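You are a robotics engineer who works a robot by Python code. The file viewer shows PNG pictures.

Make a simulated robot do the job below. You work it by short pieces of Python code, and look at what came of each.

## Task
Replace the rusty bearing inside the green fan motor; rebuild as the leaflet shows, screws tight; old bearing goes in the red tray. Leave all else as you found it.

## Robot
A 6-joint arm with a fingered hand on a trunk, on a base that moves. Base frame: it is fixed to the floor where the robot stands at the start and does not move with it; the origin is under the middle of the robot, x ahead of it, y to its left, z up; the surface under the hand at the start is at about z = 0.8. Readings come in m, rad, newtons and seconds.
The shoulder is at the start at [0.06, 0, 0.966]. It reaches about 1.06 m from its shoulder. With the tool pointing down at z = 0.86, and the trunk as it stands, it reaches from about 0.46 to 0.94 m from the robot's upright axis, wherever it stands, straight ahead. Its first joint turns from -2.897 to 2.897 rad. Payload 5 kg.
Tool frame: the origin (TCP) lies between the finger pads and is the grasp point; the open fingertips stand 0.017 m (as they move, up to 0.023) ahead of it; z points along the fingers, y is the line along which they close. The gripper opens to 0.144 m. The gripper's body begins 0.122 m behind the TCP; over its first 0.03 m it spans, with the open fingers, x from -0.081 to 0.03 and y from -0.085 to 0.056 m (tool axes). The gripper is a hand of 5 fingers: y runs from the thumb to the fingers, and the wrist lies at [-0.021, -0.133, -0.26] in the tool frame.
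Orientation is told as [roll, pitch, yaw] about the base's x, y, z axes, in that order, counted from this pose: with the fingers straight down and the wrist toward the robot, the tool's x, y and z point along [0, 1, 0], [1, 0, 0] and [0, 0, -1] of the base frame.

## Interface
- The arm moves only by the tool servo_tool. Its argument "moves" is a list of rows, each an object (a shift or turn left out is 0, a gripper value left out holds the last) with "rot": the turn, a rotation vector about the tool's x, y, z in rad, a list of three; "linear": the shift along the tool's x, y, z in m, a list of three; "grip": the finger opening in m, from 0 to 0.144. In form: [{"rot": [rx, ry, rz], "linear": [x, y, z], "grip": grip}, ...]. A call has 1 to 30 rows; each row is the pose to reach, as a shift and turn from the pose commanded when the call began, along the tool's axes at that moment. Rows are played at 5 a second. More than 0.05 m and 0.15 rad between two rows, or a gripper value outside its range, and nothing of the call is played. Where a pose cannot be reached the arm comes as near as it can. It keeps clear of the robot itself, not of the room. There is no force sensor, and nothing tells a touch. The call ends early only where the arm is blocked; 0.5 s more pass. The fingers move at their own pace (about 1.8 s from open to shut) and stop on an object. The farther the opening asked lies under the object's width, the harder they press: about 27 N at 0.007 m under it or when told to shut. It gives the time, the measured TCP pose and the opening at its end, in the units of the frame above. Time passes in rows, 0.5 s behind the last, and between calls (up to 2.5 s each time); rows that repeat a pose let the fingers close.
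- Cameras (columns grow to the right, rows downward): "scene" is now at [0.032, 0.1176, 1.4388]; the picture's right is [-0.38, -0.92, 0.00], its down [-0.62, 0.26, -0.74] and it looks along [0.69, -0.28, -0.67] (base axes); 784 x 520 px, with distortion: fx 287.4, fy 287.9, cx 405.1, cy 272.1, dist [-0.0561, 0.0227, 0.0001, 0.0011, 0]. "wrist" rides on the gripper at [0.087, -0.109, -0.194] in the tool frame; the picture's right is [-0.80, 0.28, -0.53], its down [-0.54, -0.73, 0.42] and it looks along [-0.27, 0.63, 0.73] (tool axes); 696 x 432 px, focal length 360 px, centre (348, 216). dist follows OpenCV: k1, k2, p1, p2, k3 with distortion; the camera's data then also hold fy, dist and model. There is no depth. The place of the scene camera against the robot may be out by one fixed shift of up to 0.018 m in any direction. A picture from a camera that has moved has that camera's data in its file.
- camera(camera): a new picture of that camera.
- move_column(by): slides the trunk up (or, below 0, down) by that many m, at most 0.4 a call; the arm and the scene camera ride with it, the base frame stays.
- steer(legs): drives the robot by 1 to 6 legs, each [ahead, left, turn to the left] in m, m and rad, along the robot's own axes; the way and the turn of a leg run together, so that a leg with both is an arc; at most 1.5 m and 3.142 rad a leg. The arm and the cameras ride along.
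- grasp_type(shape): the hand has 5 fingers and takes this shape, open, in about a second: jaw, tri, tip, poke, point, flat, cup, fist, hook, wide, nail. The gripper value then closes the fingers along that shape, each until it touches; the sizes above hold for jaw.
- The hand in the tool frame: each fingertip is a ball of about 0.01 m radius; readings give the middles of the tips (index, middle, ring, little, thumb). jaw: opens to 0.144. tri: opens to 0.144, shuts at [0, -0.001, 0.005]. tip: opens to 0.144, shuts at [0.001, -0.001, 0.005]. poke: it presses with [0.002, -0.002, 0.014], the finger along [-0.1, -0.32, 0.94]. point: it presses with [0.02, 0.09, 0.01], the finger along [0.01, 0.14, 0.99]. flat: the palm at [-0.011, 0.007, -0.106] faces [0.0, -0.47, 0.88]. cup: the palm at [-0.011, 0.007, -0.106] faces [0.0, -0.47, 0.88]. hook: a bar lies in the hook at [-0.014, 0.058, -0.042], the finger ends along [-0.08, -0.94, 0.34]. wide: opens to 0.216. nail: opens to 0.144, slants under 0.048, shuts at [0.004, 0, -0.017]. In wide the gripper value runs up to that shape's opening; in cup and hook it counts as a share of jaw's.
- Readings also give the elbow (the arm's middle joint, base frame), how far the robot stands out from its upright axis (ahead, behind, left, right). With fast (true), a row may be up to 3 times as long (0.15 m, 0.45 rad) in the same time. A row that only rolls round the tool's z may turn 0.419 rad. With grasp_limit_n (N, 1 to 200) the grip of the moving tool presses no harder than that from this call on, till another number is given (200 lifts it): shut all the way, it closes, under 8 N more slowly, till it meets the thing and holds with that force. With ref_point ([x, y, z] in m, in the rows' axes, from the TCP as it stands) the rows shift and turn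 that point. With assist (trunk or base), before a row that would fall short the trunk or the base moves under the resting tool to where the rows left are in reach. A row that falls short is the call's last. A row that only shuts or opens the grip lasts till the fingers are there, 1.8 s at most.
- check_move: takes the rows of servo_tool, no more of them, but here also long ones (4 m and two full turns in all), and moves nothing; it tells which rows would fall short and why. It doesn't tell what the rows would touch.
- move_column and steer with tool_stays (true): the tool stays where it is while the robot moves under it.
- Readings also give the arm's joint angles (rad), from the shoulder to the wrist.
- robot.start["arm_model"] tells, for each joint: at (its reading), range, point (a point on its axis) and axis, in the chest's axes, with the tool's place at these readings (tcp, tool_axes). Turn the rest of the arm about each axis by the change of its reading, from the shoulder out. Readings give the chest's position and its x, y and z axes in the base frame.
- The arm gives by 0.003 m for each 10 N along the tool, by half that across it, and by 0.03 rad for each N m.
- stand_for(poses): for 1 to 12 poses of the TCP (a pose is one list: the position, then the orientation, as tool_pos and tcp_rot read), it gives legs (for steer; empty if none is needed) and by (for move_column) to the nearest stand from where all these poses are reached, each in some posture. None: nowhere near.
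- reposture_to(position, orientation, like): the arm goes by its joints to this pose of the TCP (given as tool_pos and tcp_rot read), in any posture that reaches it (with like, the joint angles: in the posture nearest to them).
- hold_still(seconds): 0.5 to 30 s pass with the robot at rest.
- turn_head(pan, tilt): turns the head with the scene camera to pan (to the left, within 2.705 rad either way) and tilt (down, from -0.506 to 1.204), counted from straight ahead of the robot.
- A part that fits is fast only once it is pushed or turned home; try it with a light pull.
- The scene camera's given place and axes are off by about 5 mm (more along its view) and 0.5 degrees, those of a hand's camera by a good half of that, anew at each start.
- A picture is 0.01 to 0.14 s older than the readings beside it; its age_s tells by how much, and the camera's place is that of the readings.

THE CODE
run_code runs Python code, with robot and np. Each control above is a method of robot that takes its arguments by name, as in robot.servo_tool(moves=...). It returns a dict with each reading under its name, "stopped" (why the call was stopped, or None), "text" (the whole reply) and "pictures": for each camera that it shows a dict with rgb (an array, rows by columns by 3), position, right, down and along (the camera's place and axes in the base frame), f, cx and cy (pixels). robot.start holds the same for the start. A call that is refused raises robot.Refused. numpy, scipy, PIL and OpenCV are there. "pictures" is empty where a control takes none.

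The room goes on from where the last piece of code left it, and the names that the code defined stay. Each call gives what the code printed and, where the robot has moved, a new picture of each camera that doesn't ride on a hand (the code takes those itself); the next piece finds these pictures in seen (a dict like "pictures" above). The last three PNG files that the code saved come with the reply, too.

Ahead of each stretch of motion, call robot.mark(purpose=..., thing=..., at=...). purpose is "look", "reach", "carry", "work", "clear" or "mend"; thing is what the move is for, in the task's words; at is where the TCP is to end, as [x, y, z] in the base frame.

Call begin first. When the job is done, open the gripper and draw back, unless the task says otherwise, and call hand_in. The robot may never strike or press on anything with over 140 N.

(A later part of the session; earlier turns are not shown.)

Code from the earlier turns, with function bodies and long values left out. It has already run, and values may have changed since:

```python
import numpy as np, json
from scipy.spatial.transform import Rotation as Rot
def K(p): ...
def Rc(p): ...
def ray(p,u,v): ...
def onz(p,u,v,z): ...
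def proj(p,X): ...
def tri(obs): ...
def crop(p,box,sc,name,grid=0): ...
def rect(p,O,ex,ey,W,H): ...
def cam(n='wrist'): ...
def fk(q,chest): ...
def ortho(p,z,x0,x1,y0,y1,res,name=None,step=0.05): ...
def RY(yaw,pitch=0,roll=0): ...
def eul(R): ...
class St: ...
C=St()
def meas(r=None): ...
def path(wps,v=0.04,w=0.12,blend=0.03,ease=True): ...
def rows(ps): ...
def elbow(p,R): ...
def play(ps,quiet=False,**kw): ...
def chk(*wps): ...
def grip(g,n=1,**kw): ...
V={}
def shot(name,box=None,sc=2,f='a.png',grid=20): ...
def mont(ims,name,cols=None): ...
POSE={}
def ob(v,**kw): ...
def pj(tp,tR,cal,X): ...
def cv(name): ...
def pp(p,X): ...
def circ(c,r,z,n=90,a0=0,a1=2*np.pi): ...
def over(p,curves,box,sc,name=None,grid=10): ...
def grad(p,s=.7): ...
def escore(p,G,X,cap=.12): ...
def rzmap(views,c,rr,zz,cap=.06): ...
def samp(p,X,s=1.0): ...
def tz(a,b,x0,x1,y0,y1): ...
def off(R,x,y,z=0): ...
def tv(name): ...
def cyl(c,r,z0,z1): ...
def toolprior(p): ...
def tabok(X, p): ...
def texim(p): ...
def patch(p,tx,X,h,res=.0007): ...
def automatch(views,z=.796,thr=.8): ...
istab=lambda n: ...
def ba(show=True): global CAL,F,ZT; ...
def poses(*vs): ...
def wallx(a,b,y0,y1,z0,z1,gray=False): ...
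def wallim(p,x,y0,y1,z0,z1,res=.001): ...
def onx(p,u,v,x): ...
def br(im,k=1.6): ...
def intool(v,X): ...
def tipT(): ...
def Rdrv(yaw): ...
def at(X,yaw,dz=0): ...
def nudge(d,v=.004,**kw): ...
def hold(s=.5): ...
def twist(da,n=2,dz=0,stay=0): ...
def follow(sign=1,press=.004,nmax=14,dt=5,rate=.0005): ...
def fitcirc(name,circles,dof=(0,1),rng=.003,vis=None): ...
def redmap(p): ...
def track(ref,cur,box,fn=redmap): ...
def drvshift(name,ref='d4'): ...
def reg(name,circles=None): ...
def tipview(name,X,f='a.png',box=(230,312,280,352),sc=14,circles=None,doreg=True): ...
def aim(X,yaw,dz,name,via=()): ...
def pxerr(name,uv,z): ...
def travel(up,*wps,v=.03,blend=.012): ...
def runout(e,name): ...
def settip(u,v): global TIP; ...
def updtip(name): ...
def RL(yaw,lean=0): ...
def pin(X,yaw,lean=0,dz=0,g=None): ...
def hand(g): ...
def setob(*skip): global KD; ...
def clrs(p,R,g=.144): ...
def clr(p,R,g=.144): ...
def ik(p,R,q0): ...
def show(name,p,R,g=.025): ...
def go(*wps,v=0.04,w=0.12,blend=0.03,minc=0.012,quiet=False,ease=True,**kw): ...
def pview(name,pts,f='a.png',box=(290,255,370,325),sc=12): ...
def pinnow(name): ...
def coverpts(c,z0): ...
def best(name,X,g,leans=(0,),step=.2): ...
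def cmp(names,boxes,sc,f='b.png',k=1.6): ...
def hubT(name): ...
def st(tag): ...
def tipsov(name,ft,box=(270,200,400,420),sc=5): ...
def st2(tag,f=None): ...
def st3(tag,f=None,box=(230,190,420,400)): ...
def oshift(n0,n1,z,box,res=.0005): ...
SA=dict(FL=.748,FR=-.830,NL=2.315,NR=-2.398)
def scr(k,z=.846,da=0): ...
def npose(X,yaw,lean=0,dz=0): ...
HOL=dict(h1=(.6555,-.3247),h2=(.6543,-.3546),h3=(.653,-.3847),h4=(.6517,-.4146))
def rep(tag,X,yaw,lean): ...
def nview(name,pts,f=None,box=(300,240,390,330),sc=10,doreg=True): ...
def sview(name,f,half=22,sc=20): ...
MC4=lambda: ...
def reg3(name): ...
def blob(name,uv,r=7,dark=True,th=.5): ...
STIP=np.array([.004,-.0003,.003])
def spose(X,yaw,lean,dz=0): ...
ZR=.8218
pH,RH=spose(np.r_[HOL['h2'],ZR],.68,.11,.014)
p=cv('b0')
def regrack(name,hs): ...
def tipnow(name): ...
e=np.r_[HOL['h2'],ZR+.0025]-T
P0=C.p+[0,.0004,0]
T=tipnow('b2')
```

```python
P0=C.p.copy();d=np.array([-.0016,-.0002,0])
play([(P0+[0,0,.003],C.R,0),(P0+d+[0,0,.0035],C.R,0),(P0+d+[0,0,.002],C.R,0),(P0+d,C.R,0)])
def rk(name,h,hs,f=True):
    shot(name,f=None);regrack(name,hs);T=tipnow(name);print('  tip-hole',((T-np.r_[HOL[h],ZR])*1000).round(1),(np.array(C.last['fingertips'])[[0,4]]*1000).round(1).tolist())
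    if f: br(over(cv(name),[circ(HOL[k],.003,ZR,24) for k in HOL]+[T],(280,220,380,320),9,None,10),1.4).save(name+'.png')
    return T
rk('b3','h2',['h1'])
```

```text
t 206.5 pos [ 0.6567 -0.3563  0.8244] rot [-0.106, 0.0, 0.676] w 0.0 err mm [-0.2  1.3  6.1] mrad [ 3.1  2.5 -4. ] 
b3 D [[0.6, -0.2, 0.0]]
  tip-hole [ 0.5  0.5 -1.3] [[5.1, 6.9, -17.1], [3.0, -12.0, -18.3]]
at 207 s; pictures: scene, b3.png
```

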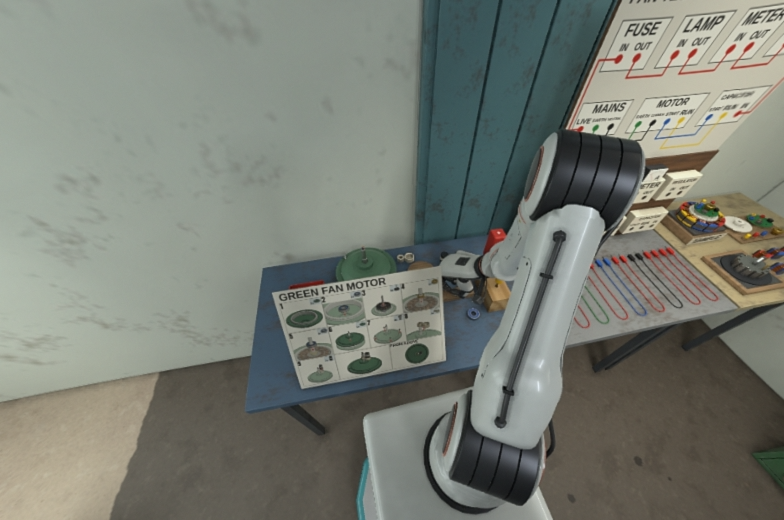

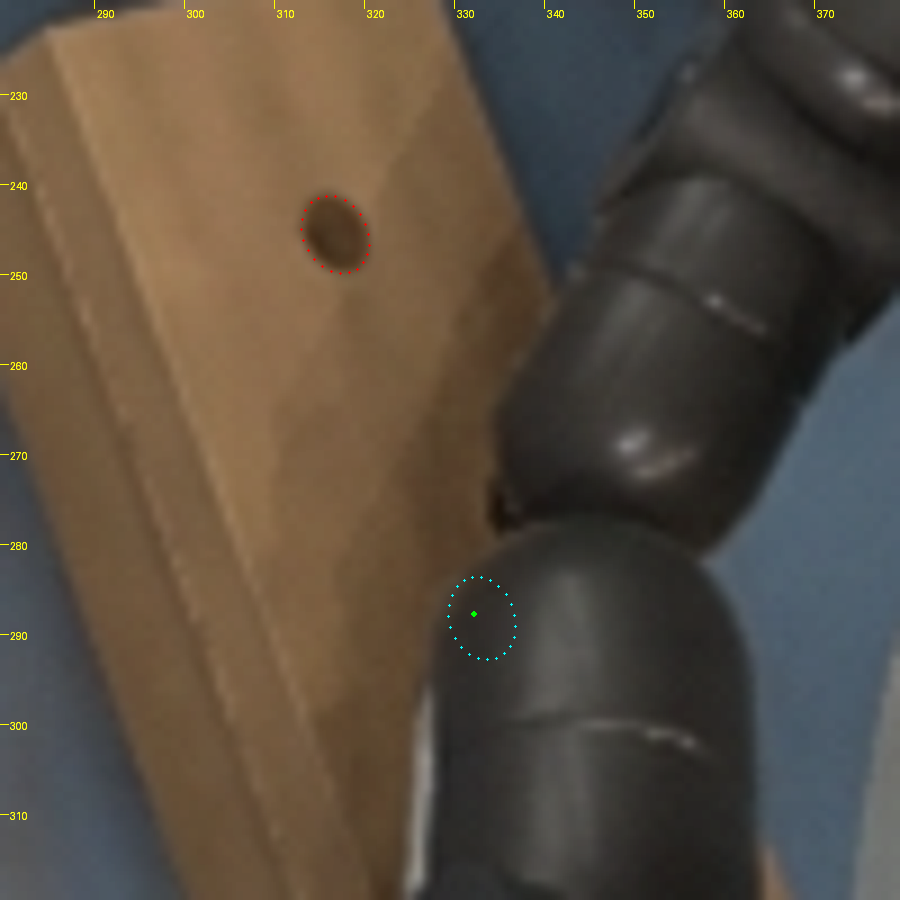

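```python
def peck(d,up=.0035):
    P0=C.p.copy();d=np.r_[d,0]
    play([(P0+[0,0,up-.0005],C.R,C.g),(P0+d+[0,0,up],C.R,C.g),(P0+d+[0,0,up/2],C.R,C.g),(P0+d,C.R,C.g)])
peck([-.0011,-.0011])
rk('b4','h2',['h1'])
```

```text
t 207.6 pos [ 0.6568 -0.3576  0.825 ] rot [-0.106, 0.0, 0.676] w 0.0 err mm [1.  1.1 6.7] mrad [ 3.1  2.5 -4. ] 
b4 D [[0.2, 0.3, 0.0]]
  tip-hole [-0.3 -0.2 -1.1] [[5.1, 6.9, -17.1], [3.0, -12.0, -18.3]]
at 208 s; pictures: scene, b4.png
```

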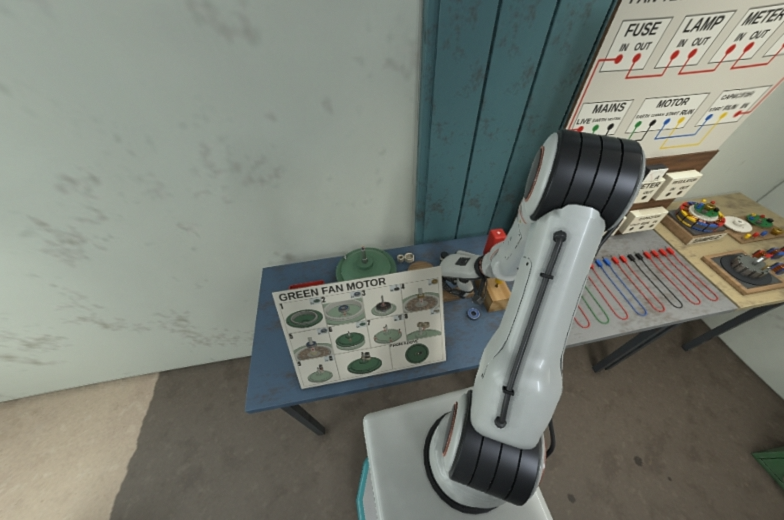

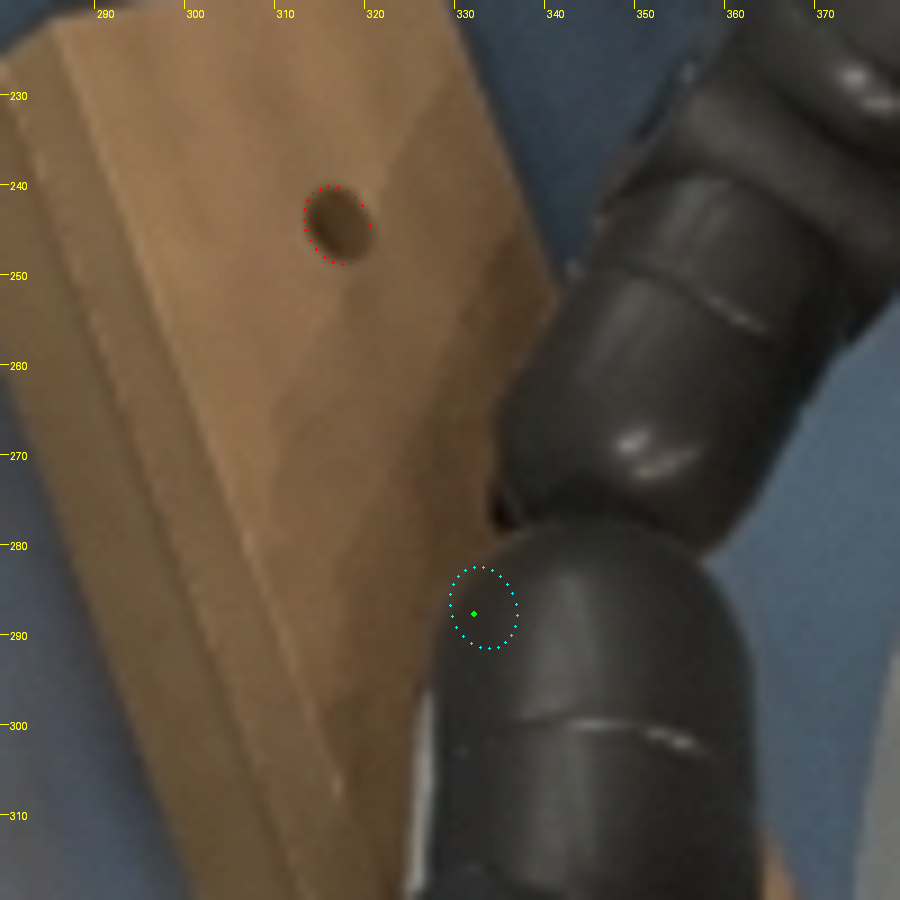

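```python
peck(np.array([-.63,.78])*.0016+[-.0002,0],up=.005)
rk('b5','h2',['h1'])
```

```text
t 208.5 pos [ 0.6556 -0.3584  0.8244] rot [-0.108, 0.0, 0.676] w 0.0 err mm [ 1.  -0.9  6.1] mrad [ 1.6  1.3 -4. ] 
b5 D [[0.7, 0.0, 0.0]]
  tip-hole [-0.9 -1.1 -1.3] [[5.1, 6.9, -17.1], [3.0, -12.0, -18.3]]
at 209 s; pictures: scene, b5.png
```

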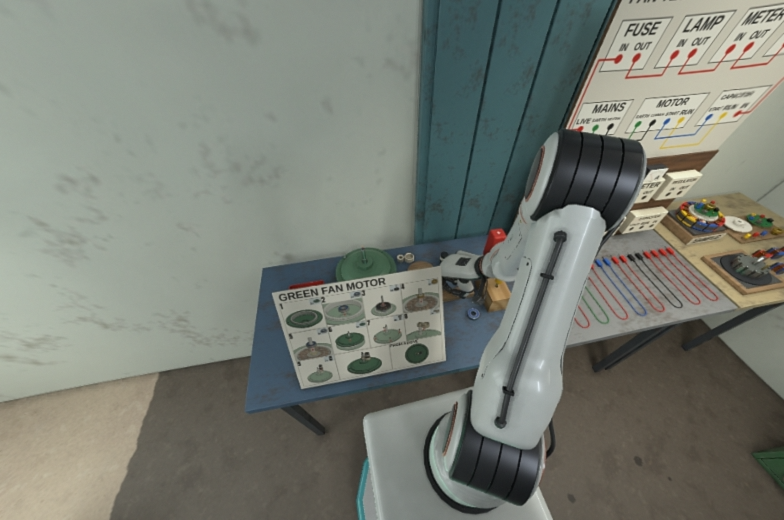

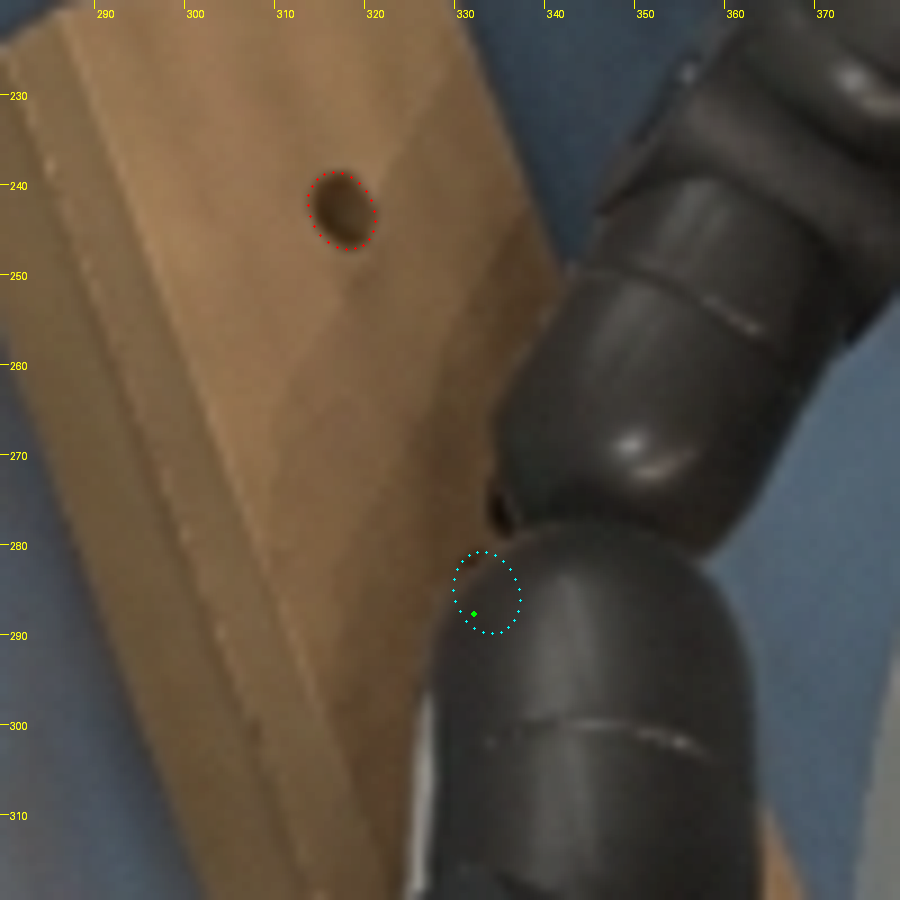

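```python
xh=np.array([-.63,.78,0]);yh=np.array([.78,.63,0])
H=np.r_[HOL['h2'],ZR]
want=H+xh*.0018
# command that gave tip-hole (0.1,-0.4,3.45) in free descent
Pfree=np.array([.6585,-.3578,.8263])+[-.0001,.0004,0]+xh*.0018
play([(C.p+[0,0,.005],C.R,0),(Pfree+[0,0,.003],C.R,0),(Pfree+[0,0,0],C.R,0),(Pfree+[0,0,-.002],C.R,0)])
T=rk('b6','h2',['h1']);print('tool',((T-H)@xh*1000).round(1),((T-H)@yh*1000).round(1))
```

```text
t 209.6 pos [ 0.6569 -0.3564  0.824 ] rot [-0.108, 0.004, 0.677] w 0.0 err mm [-0.4 -0.4 -0.3] mrad [-1.   4.4 -3. ] 
b6 D [[1.7, 0.1, 0.0]]
  tip-hole [ 1.3  1.5 -1. ] [[4.5, 7.6, -16.0], [3.0, -12.0, -18.3]]
tool 0.4 2.0
at 210 s; pictures: scene, b6.png
```

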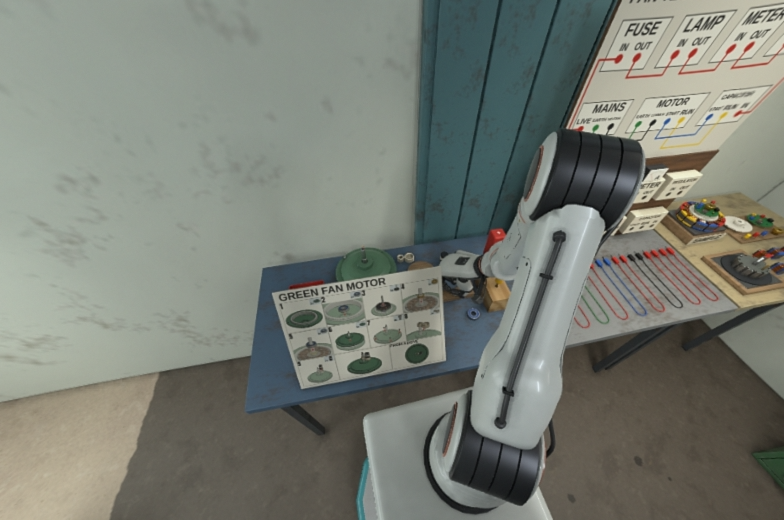

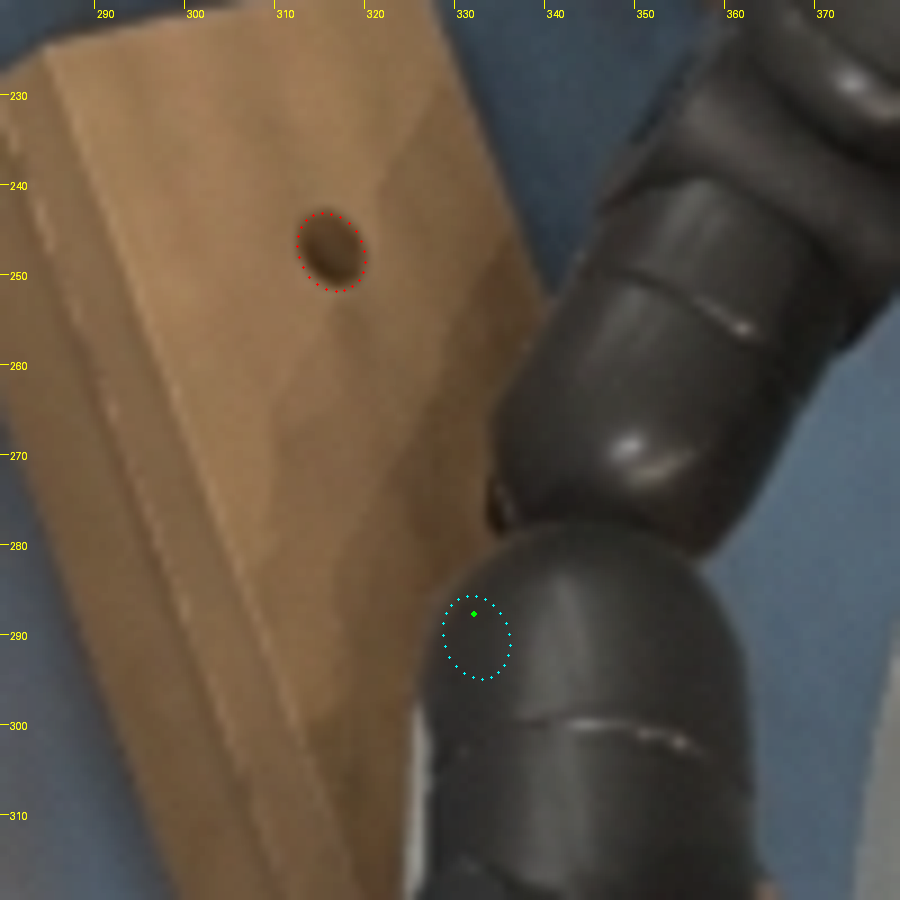

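```python
def hpx(name,h='h2'):
    p=cv(name);return (pp(p,np.r_[HOL[h],ZR])-pp(tv(name),STIP)).ravel().round(1)
P0=C.p+[-.0018,-.0002,0]
play([(P0+[0,0,.002],C.R,0),(P0+[0,0,.002],C.R,0),(P0,C.R,0)])
T=rk('b7','h2',['h1'],False);print(hpx('b7'))
play([(P0+[0,0,-.002],C.R,0),(P0+[0,0,-.005],C.R,0)])
T=rk('b8','h2',['h1']);print(hpx('b8'))
```

```text
t 210.5 pos [ 0.6553 -0.3561  0.8253] rot [-0.108, 0.004, 0.677] w 0.0 err mm [-0.2  0.1  1. ] mrad [-1.   4.4 -3. ] 
b7 D [[1.2, 0.1, 0.0]]
  tip-hole [-0.7  0.7  0.2] [[4.5, 7.6, -16.0], [3.0, -12.0, -18.3]]
[0.9 0.7]
t 211.4 pos [ 0.6562 -0.3571  0.8236] rot [-0.107, 0.0, 0.676] w 0.0 err mm [ 0.7 -0.9  4.3] mrad [ 2.3  1.9 -4. ] 
b8 D [[0.2, 0.4, 0.0]]
  tip-hole [-1.   1.  -1.8] [[4.5, 7.6, -16.0], [3.0, -12.0, -18.3]]
[3.3 0.3]
at 211 s; pictures: scene, b8.png
```

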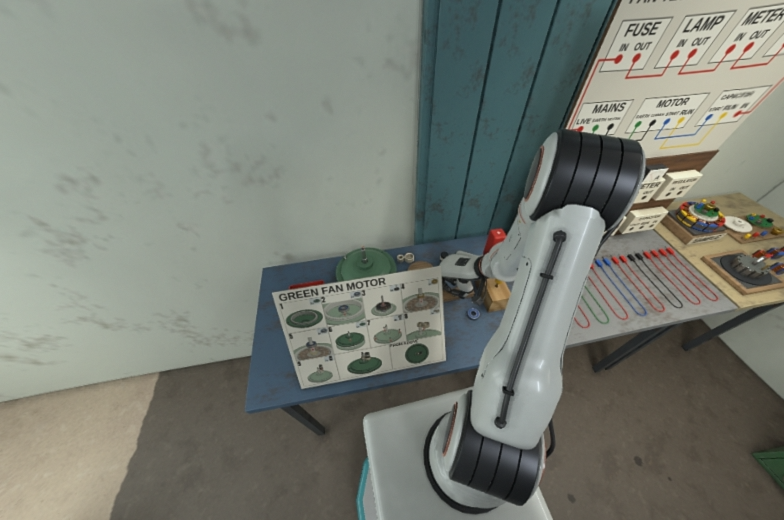

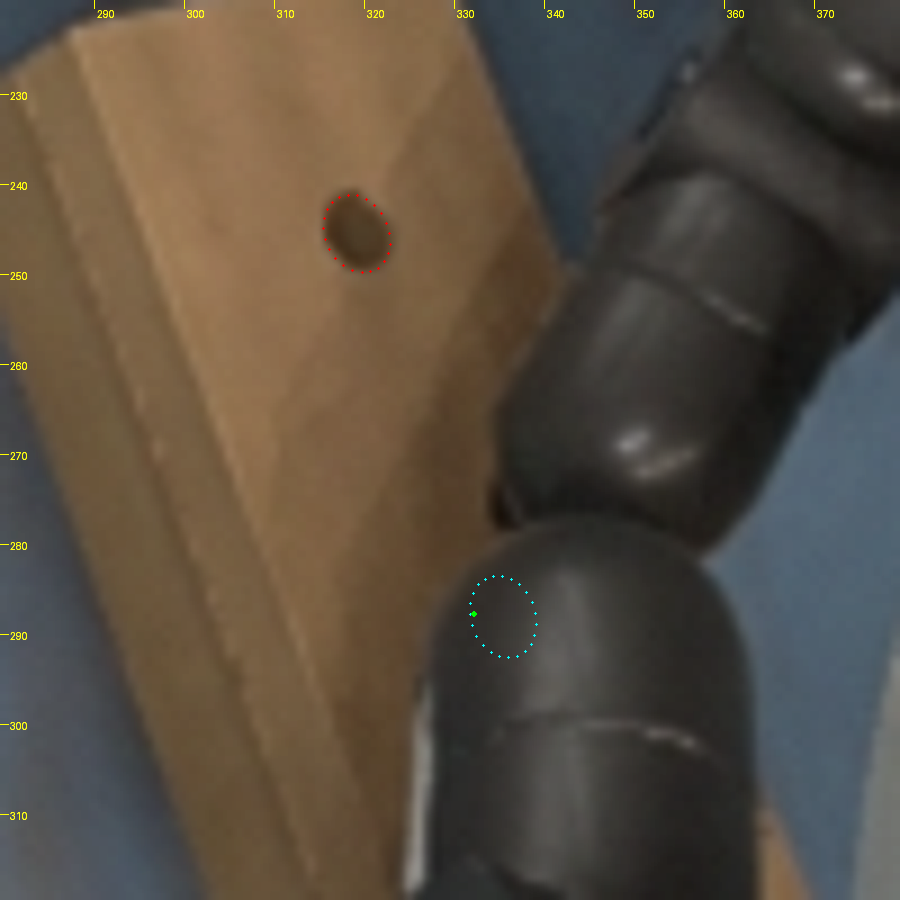

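```python
P0=C.p.copy()
play([(P0+[0,0,-.0015],C.R,0),(P0+[0,0,-.003],C.R,0)])
T=rk('b9','h2',['h1']);print(hpx('b9'))
```

```text
t 212.0 pos [ 0.656  -0.3568  0.8231] rot [-0.109, -0.001, 0.676] w 0.0007 err mm [ 0.5 -0.6  6.8] mrad [ 1.4 -0.2 -4. ] 
b9 D [[0.4, 0.1, 0.0]]
  tip-hole [-0.6  0.9 -2.2] [[6.3, 7.7, -17.4], [3.3, -12.4, -19.3]]
[3.1 0.2]
at 212 s; pictures: scene, b9.png
```

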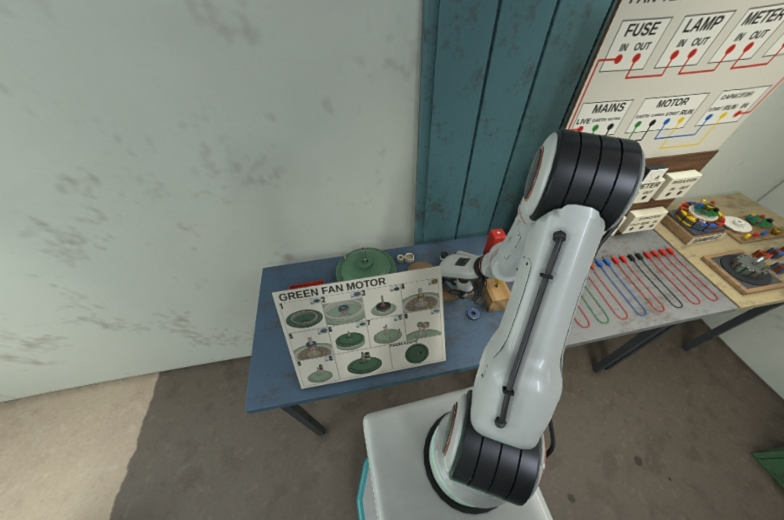

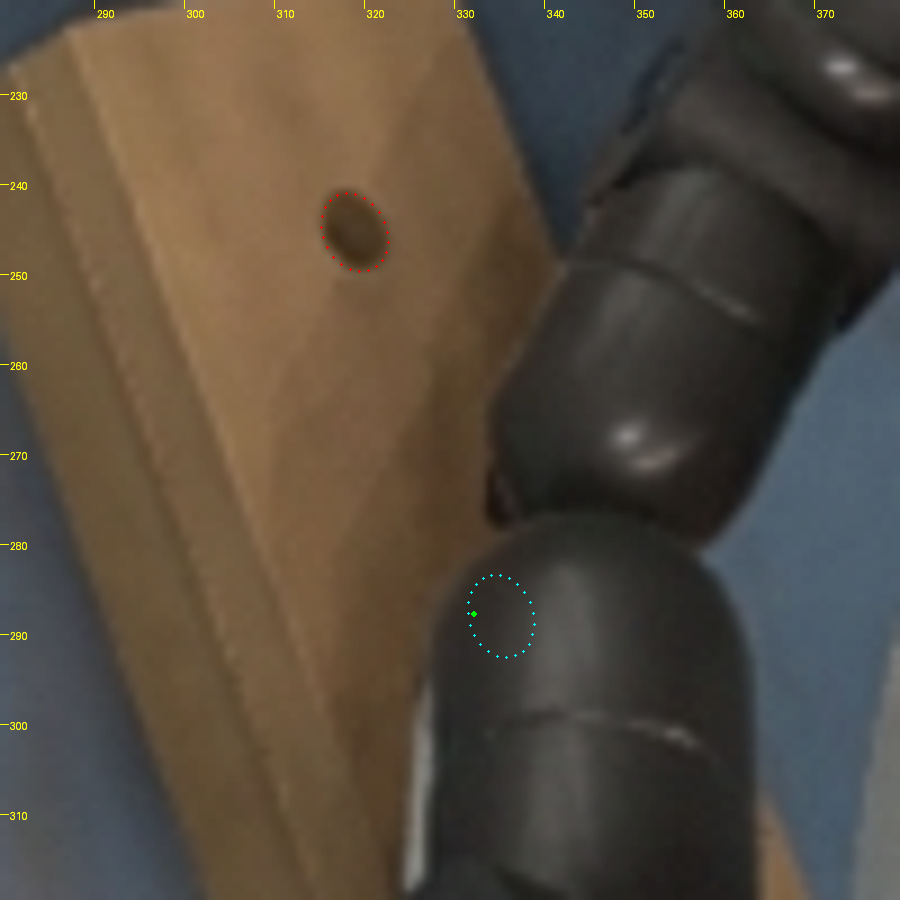

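```python
S=robot.camera(camera='scene')['pictures']['scene'];SP=np.array(S['position'])
q0=np.array(C.last['joint angles']);print(q0)
rng_=np.array(robot.start['arm_model']['range']);res=[]
rs=np.random.default_rng(0)
for it in range(4000):
    q=q0+rs.normal(size=7)*[.5,.6,0,.5,1.2,1.0,1.0]+[-.3,-.5,0,-.3,0,.6,0]
    if np.any(np.abs(q-np.clip(q,rng_[:,0]+.15,rng_[:,1]-.15))[[0,1,3,4,5,6]]>0): continue
    p,R,_=fk(q,np.array([.1225,-.1997,1.1715]));d=SP-p;L=np.linalg.norm(d);dt=R.T@d/L
    if L<.45 and p[0]>.33 and abs(dt[1])>.6 and -.05<dt[2]<.7: res.append((L,p,R,dt,q))
print(len(res))
for L,p,R,dt,q in sorted(res,key=lambda r:np.linalg.norm(r[4]-q0))[:15]: print(round(L,2),p.round(2),dt.round(2),q.round(2),Rot.from_matrix(R@C.R.T).magnitude().round(2))
```

```text
[ 0.567  0.597  0.     2.128  1.271  0.672 -2.773]
21
Traceback (most recent call last):
  File "code128", line 11, in <module>
    for L,p,R,dt,q in sorted(res,key=lambda r:np.linalg.norm(r[4]-q0))[:15]: print(round(L,2),p.round(2),dt.round(2),q.round(2),Rot.from_matrix(R@C.R.T).magnitude().round(2))
                                                                                                                                ^^^^^^^^^^^^^^^^^^^^^^^^^^^^^^^^^^^^^^^^^^
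AttributeError: 'float' object has no attribute 'round'
at 212 s; pictures: none, as the robot has not moved
```

```python
res=[]
for X_ in((.52,-.18,1.33),(.48,-.12,1.38),(.45,-.08,1.42),(.45,-.2,1.42),(.42,-.02,1.45)):
  for yaw in(-.4,-.1,.2,.5,2.0,2.4):
    for pit in(0,.3,.6,.9,1.2):
      for sg in(1,-1):
        R=RY(yaw)@Rot.from_rotvec([sg*pit,0,0]).as_matrix();p=np.array(X_)-R@STIP;d=SP-X_;L=np.linalg.norm(d);dt=R.T@d/L
        if abs(dt[1])<.6 or dt[2]<-.1: continue
        q=ik(p,R,[.3,.1,0,1.6,-.2,2.2,-2.3]);a,b,_=fk(q,np.array([.1225,-.1997,1.1715]))
        ok=np.linalg.norm(a-p)<.002 and np.all(((q>rng_[:,0]+.1)&(q<rng_[:,1]-.1))[[0,1,3,4,5,6]])
        if ok: res.append((L,X_,yaw,sg*pit,dt.round(2),q.round(2),elbow(p,R)[0].round(2)))
for r_ in sorted(res,key=lambda r:r[0])[:30]: print(round(r_[0],2),*r_[1:])
```

```text
0.33 (0.42, -0.02, 1.45) -0.4 0.6 [-0.45 -0.89 -0.06] [-0.49 -0.25  0.    1.36 -1.17  2.68 -0.25] [ 0.45 -0.06  1.74]
0.33 (0.42, -0.02, 1.45) -0.1 0.6 [-0.22 -0.97  0.  ] [-0.5  -0.22  0.    1.33 -1.13  2.64 -0.51] [ 0.46 -0.05  1.74]
0.33 (0.42, -0.02, 1.45) 0.2 0.6 [ 0.02 -1.    0.02] [-0.53 -0.19  0.    1.3  -1.1   2.62 -0.76] [ 0.46 -0.04  1.74]
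0.33 (0.42, -0.02, 1.45) 0.5 0.6 [ 0.27 -0.96 -0.01] [-0.56 -0.16  0.    1.28 -1.08  2.61 -1.02] [ 0.47 -0.02  1.74]
0.37 (0.45, -0.08, 1.42) -0.4 0.6 [-0.29 -0.96 -0.04] [-0.27 -0.28  0.    1.47 -1.    2.48 -0.31] [ 0.48 -0.12  1.71]
0.37 (0.45, -0.08, 1.42) -0.1 0.6 [-0.05 -1.   -0.01] [-0.29 -0.25  0.    1.44 -0.97  2.46 -0.57] [ 0.49 -0.11  1.71]
0.37 (0.45, -0.08, 1.42) 0.2 0.6 [ 0.2  -0.98 -0.02] [-0.32 -0.22  0.    1.42 -0.95  2.44 -0.82] [ 0.49 -0.1   1.71]
0.37 (0.45, -0.08, 1.42) 0.5 0.6 [ 0.42 -0.9  -0.08] [-0.35 -0.2   0.    1.4  -0.93  2.44 -1.08] [ 0.5  -0.08  1.71]
0.39 (0.45, -0.2, 1.42) -0.4 0.6 [ 0.01 -1.    0.03] [ 0.13 -0.31  0.    1.49 -0.97  2.47 -0.7 ] [ 0.48 -0.24  1.71]
0.39 (0.45, -0.2, 1.42) -0.1 0.6 [ 0.26 -0.96  0.01] [ 0.1  -0.28  0.    1.47 -0.95  2.46 -0.95] [ 0.49 -0.23  1.71]
0.39 (0.45, -0.2, 1.42) 0.2 0.6 [ 0.49 -0.87 -0.06] [ 0.06 -0.27  0.    1.46 -0.94  2.46 -1.2 ] [ 0.49 -0.22  1.71]
0.42 (0.48, -0.12, 1.38) -0.4 0.6 [-0.19 -0.98 -0.05] [-0.13 -0.27  0.    1.57 -0.85  2.27 -0.3 ] [ 0.51 -0.16  1.67]
0.42 (0.48, -0.12, 1.38) -0.4 0.9 [-0.19 -0.95  0.24] [-0.02 -0.09  0.    1.46 -1.01  2.67 -0.67] [ 0.58 -0.19  1.65]
0.42 (0.48, -0.12, 1.38) -0.1 0.6 [ 0.05 -1.   -0.04] [-0.15 -0.24  0.    1.54 -0.82  2.26 -0.57] [ 0.52 -0.15  1.67]
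0.42 (0.48, -0.12, 1.38) -0.1 0.9 [ 0.05 -0.97  0.25] [-0.1  -0.04  0.    1.4  -1.12  2.73 -0.96] [ 0.6  -0.16  1.65]
0.42 (0.48, -0.12, 1.38) 0.2 0.6 [ 0.28 -0.96 -0.07] [-0.18 -0.22  0.    1.52 -0.81  2.25 -0.83] [ 0.52 -0.14  1.67]
0.42 (0.48, -0.12, 1.38) 0.2 0.9 [ 0.28 -0.93  0.22] [-0.19 -0.01  0.    1.37 -1.2   2.75 -1.21] [ 0.61 -0.12  1.65]
0.42 (0.48, -0.12, 1.38) 0.5 0.9 [ 0.49 -0.86  0.12] [-0.27  0.    0.    1.36 -1.24  2.73 -1.43] [ 0.6  -0.08  1.65]
0.49 (0.52, -0.18, 1.33) -0.4 0.6 [-0.08 -0.99 -0.06] [ 0.05 -0.21  0.    1.64 -0.71  2.05 -0.34] [ 0.55 -0.22  1.62]
0.49 (0.52, -0.18, 1.33) -0.4 0.9 [-0.08 -0.97  0.24] [ 0.12 -0.    0.    1.49 -0.86  2.43 -0.64] [ 0.62 -0.25  1.6 ]
0.49 (0.52, -0.18, 1.33) -0.1 0.6 [ 0.15 -0.99 -0.07] [ 0.03 -0.19  0.    1.62 -0.69  2.05 -0.61] [ 0.56 -0.21  1.62]
0.49 (0.52, -0.18, 1.33) -0.1 0.9 [ 0.15 -0.96  0.23] [ 0.04  0.04  0.    1.45 -0.94  2.46 -0.89] [ 0.64 -0.22  1.6 ]
0.49 (0.52, -0.18, 1.33) 0.2 0.9 [ 0.38 -0.91  0.16] [-0.04  0.06  0.    1.43 -1.    2.46 -1.12] [ 0.65 -0.18  1.6 ]
0.49 (0.52, -0.18, 1.33) 0.5 0.9 [ 0.57 -0.82  0.05] [-0.12  0.05  0.    1.44 -1.03  2.43 -1.33] [ 0.64 -0.14  1.6 ]
at 212 s; pictures: none, as the robot has not moved
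```

```python
R3=RY(-.1)@Rot.from_rotvec([.7,0,0]).as_matrix();p3=np.array([.45,-.09,1.41])-R3@STIP
robot.mark(purpose='look',thing='screw (far right)',at=p3.tolist())
P0=C.p.copy()
play([(P0+[0,0,z],C.R,0) for z in(.006,.014,.024,.032)])
shot('b10',f=None);br(crop(V['b10'],(280,220,380,320),9,None,10),1.5).save('b10.png')
wps=((C.p+[0,0,.1],C.R,0),(np.array([.63,-.33,1.17]),RY(.5),0),(p3,R3,0))
chk(*wps)
```

```text
t 213.3 pos [ 0.6548 -0.3563  0.8492] rot [-0.107, 0.002, 0.678] w 0.0001 err mm [-0.7 -0.1  0.9] mrad [ 1.1  3.4 -2. ] 
clear 0.058 every row is in reach
fingertips at the last pose, as now bent (base frame): [[0.469, -0.09, 1.42], [0.496, -0.111, 1.475], [0.498, -0.135, 1.485], [0.5, -0.152, 1.492], [0.455, -0.092, 1.435]]
at 213 s; pictures: scene, b10.png
```

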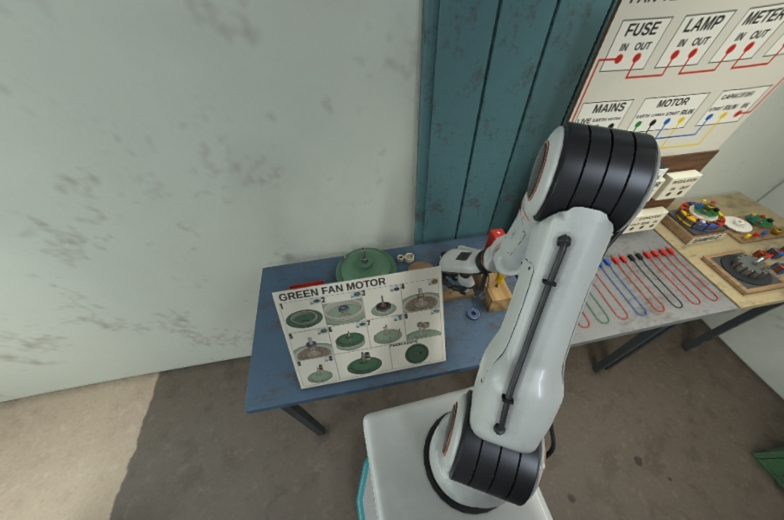

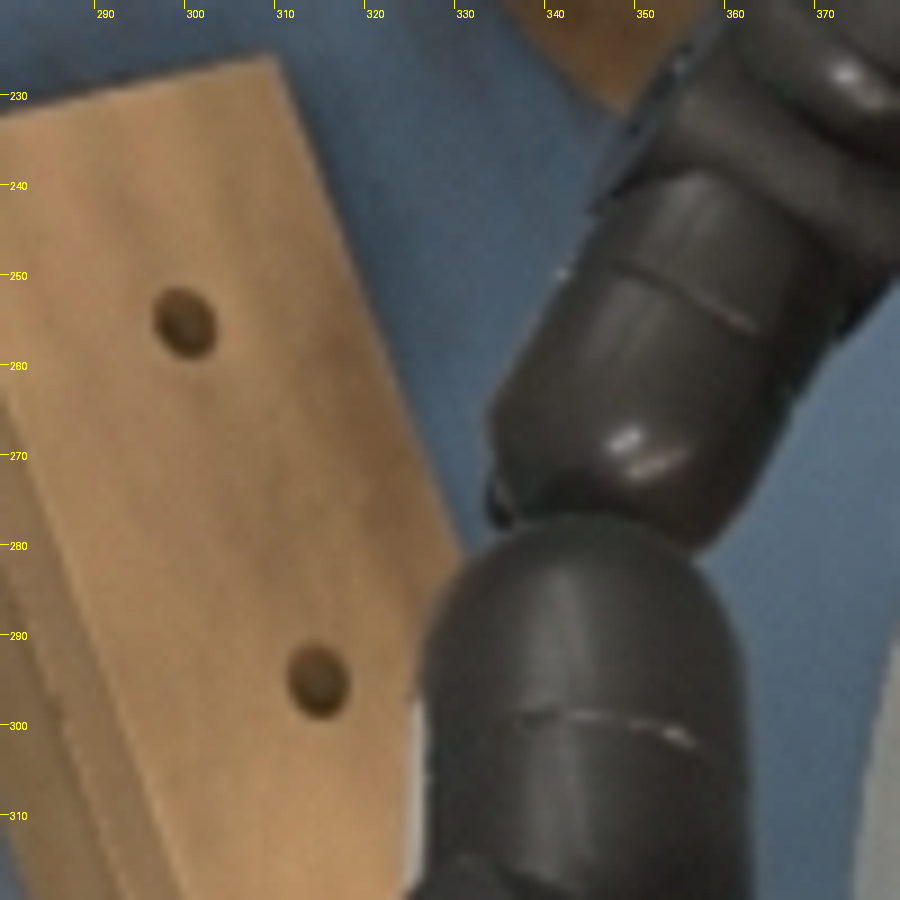

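```python
go(*wps,v=.05,w=.12,blend=.06)
sview('sb11','b11s.png',half=20,sc=22)
print(C.last['fingertips'])
shot('b11',f=None)
mont([br(crop(V[n],(318,268,348,304),14,None,5),g) for n,g in(('a4',1.6),('a5',1.4),('b0',2.2),('b10',2.2),('b11',1.8))],'b11z.png',3)
```

```text
t 217.6 pos [ 0.4539 -0.0931  1.4136] rot [0.007, 0.706, -0.099] w 0.0001 err mm [2.1 1.1 1.5] mrad [ 5.9  5.4 -3.5] 
[[360.7 177.5]
 [361.8 173.4]]
[[0.005, 0.0076, -0.0164], [-0.0123, -0.0039, -0.0769], [-0.0353, -0.0079, -0.0872], [-0.0523, -0.0108, -0.0949], [0.0027, -0.013, -0.0182]]
at 218 s; pictures: scene, b11s.png, b11z.png
```

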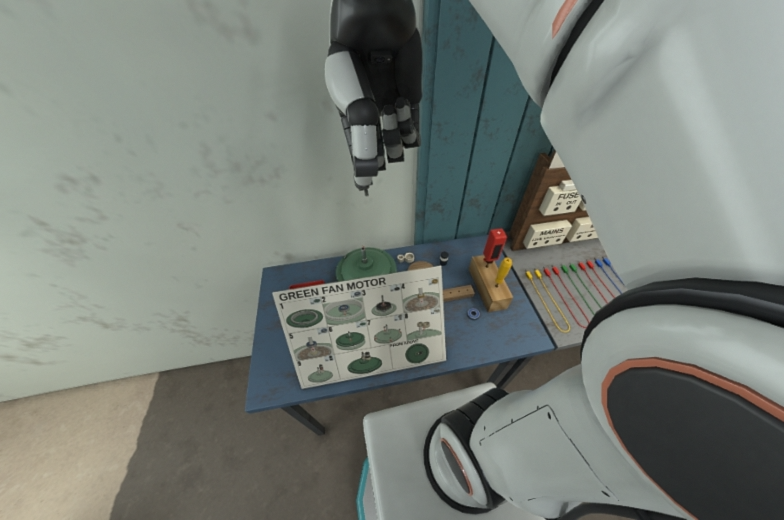

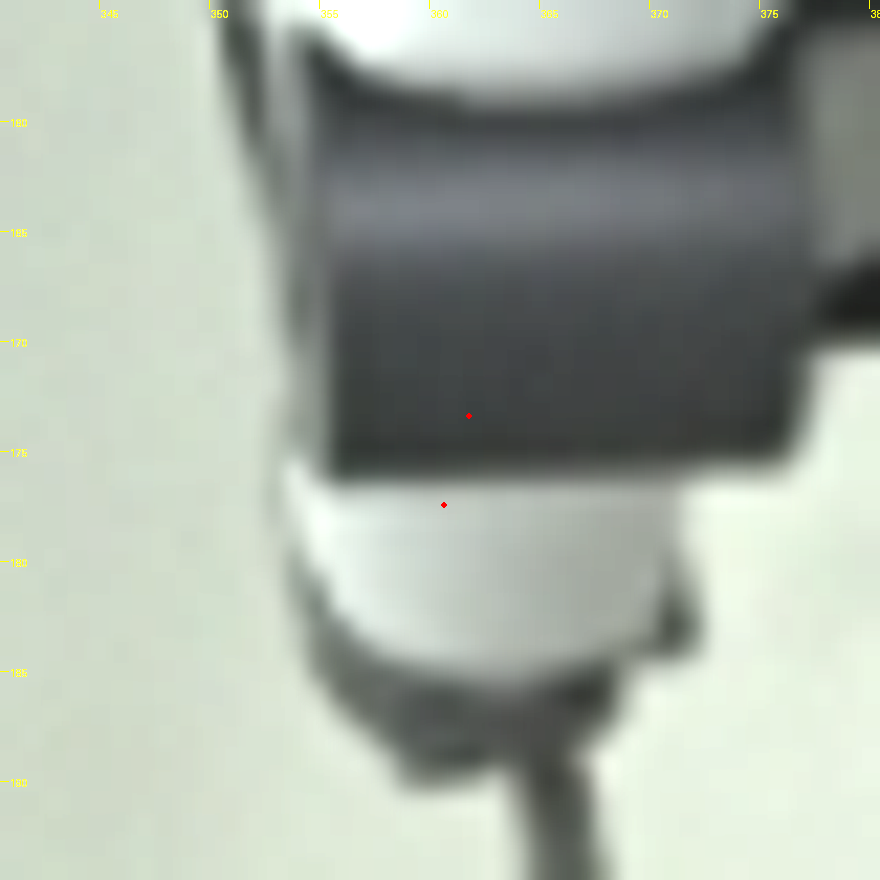

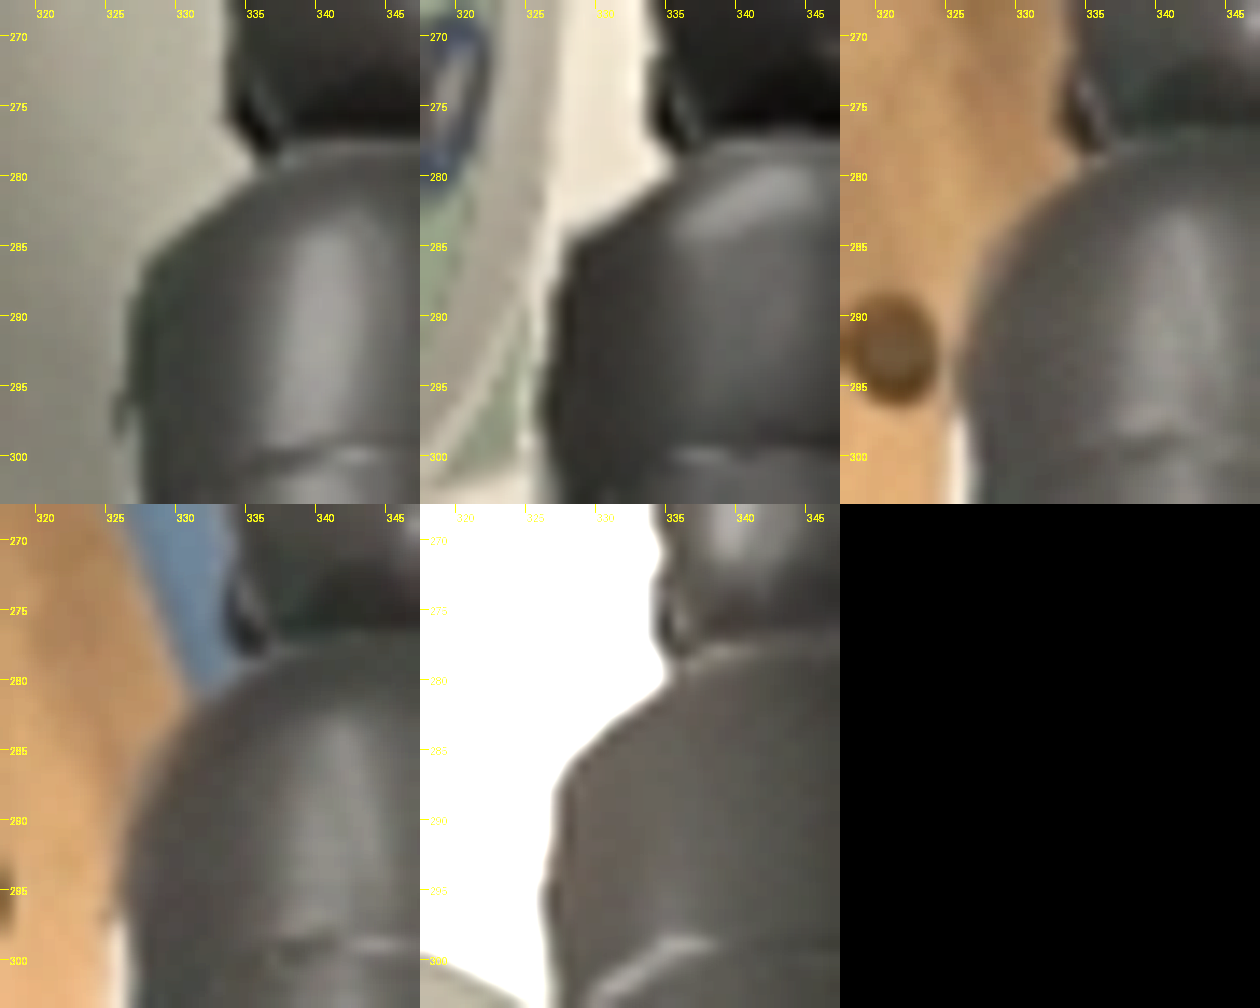

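```python
S=V['sb11'];mp,mR=S['mp'],S['mR']
tw=lambda X:mp+np.atleast_2d(X)@mR.T
zs=np.linspace(-.02,.008,15)
cur=[tw([[x,-.0005,z] for z in zs]) for x in(.004,0,-.004)]+[tw([[.004,-.0005,.003]]),tw([[.0027,-.013,-.0182]])]
br(over(S,cur,(346,164,382,202),24,None,2),1.3).save('b11t.png')
g=S['rgb'].astype(float).mean(2)
for v in range(188,198):
    a=g[v,360:373];w=np.clip(np.median(g[v,372:378])-a,0,None);print(v,a.round(0),'c %.2f'%((w*np.arange(360,373)).sum()/max(w.sum(),1)),'width %.1f'%(w.sum()/130))
for X in([0,0,0],[.001,0,0],[0,.001,0],[0,0,.001]): print(pp(S,tw(X)).round(2))
```

```text
188 [ 56.  55.  51.  52.  49.  47.  48.  68. 109. 146. 149. 147. 148.] c 363.70 width 6.1
189 [ 57.  50.  49.  61.  56.  44.  51.  93. 147. 150. 148. 146. 147.] c 363.36 width 5.5
190 [ 83.  88.  99. 114.  80.  45.  44.  74. 144. 149. 147. 147. 146.] c 364.00 width 4.3
191 [137. 141. 145. 141.  98.  54.  47.  65. 131. 147. 147. 146. 146.] c 365.49 width 2.8
192 [143. 143. 144. 145. 111.  64.  51.  63. 126. 147. 147. 146. 145.] c 365.79 width 2.6
193 [143. 142. 143. 143. 121.  74.  56.  66. 115. 147. 147. 146. 146.] c 365.88 width 2.4
194 [142. 142. 143. 144. 124.  76.  58.  61. 101. 144. 147. 145. 146.] c 366.03 width 2.5
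195 [142. 142. 144. 145. 134.  95.  76.  84. 110. 145. 146. 146. 145.] c 366.06 width 1.9
196 [141. 142. 145. 145. 145. 132. 122. 125. 134. 145. 145. 146. 145.] c 365.86 width 0.6
197 [141. 142. 142. 145. 146. 145. 143. 145. 145. 145. 143. 144. 145.] c 364.22 width 0.2
[[366.07 190.05]]
[[365.27 190.12]]
[[366.09 190.13]]
[[366.17 190.88]]
at 218 s; pictures: b11t.png
```

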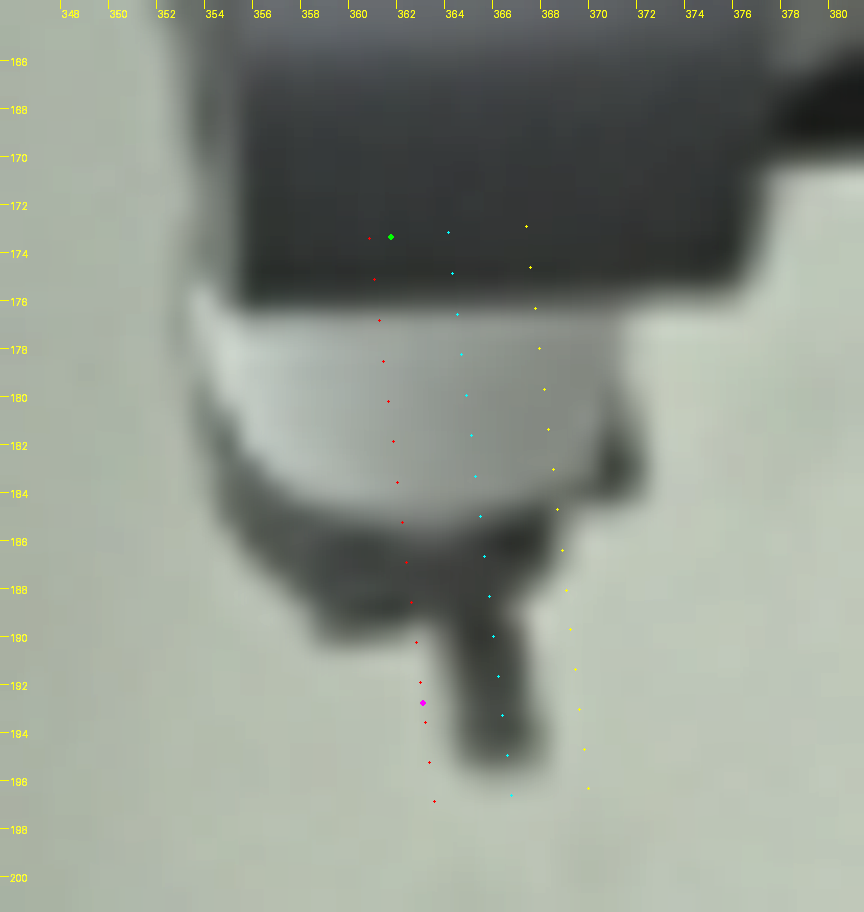

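```python
STIP=np.array([.0009,-.0004,.002])
pH,RH=spose(H,.62,.02,.005)
robot.mark(purpose='carry',thing='screw (far right)',at=spose(H,.62,.02,-.005)[0].tolist())
go((np.array([.63,-.33,1.17]),RY(.5),0),(pH+[0,0,.1],RH,0),(pH+[0,0,.02],RH,0),(pH,RH,0),v=.045,w=.12,blend=.05)
T=rk('b12','h2',['h1']);print(hpx('b12'))
```

```text
t 222.4 pos [ 0.6577 -0.3551  0.8293] rot [-0.018, -0.002, 0.616] w 0.0001 err mm [ 2.6 -0.   0.5] mrad [ 2.8 -0.5 -4. ] 
b12 D [[0.9, -0.3, 0.0]]
  tip-hole [ 2.  -0.4  4.8] [[5.0, 7.6, -16.4], [2.7, -13.0, -18.2]]
[-6.3  2.7]
at 222 s; pictures: scene, b12.png
```

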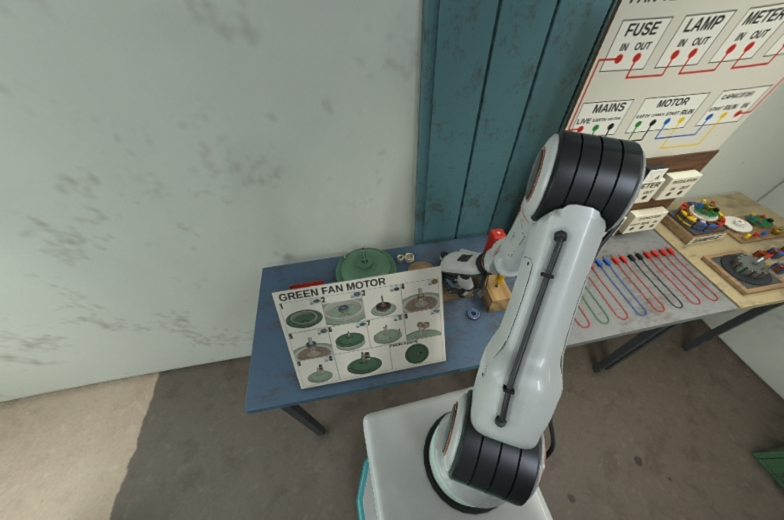

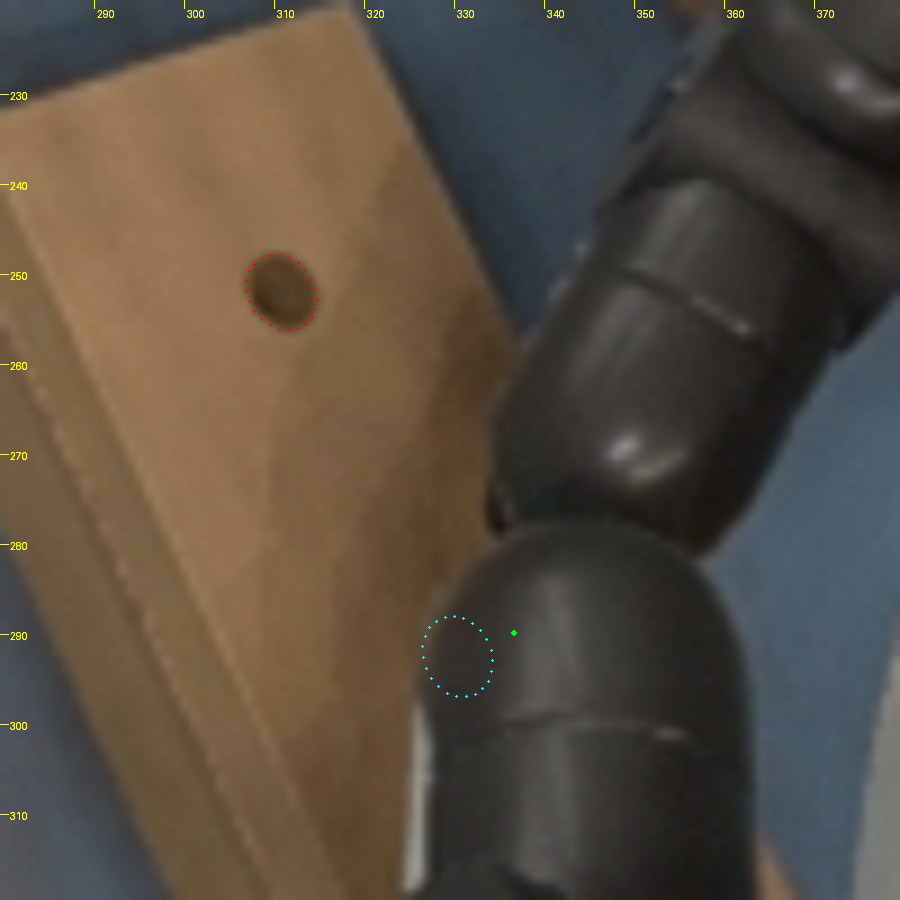

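```python
P0=C.p.copy();e=np.array([-.002,.0004,-.004])
play([(P0+e*[1,1,.4],C.R,0),(P0+e,C.R,0)])
T=rk('b13','h2',['h1'],False);print(hpx('b13'))
```

```text
t 223.1 pos [ 0.6556 -0.3544  0.8252] rot [-0.018, -0.002, 0.616] w 0.0001 err mm [2.5 0.3 0.4] mrad [ 2.8 -0.5 -4. ] 
b13 D [[-0.9, -0.4, 0.0]]
  tip-hole [-1.2  0.1  0.8] [[5.0, 7.6, -16.4], [2.7, -13.0, -18.2]]
[ 0.7 -0.3]
at 223 s; pictures: scene
```

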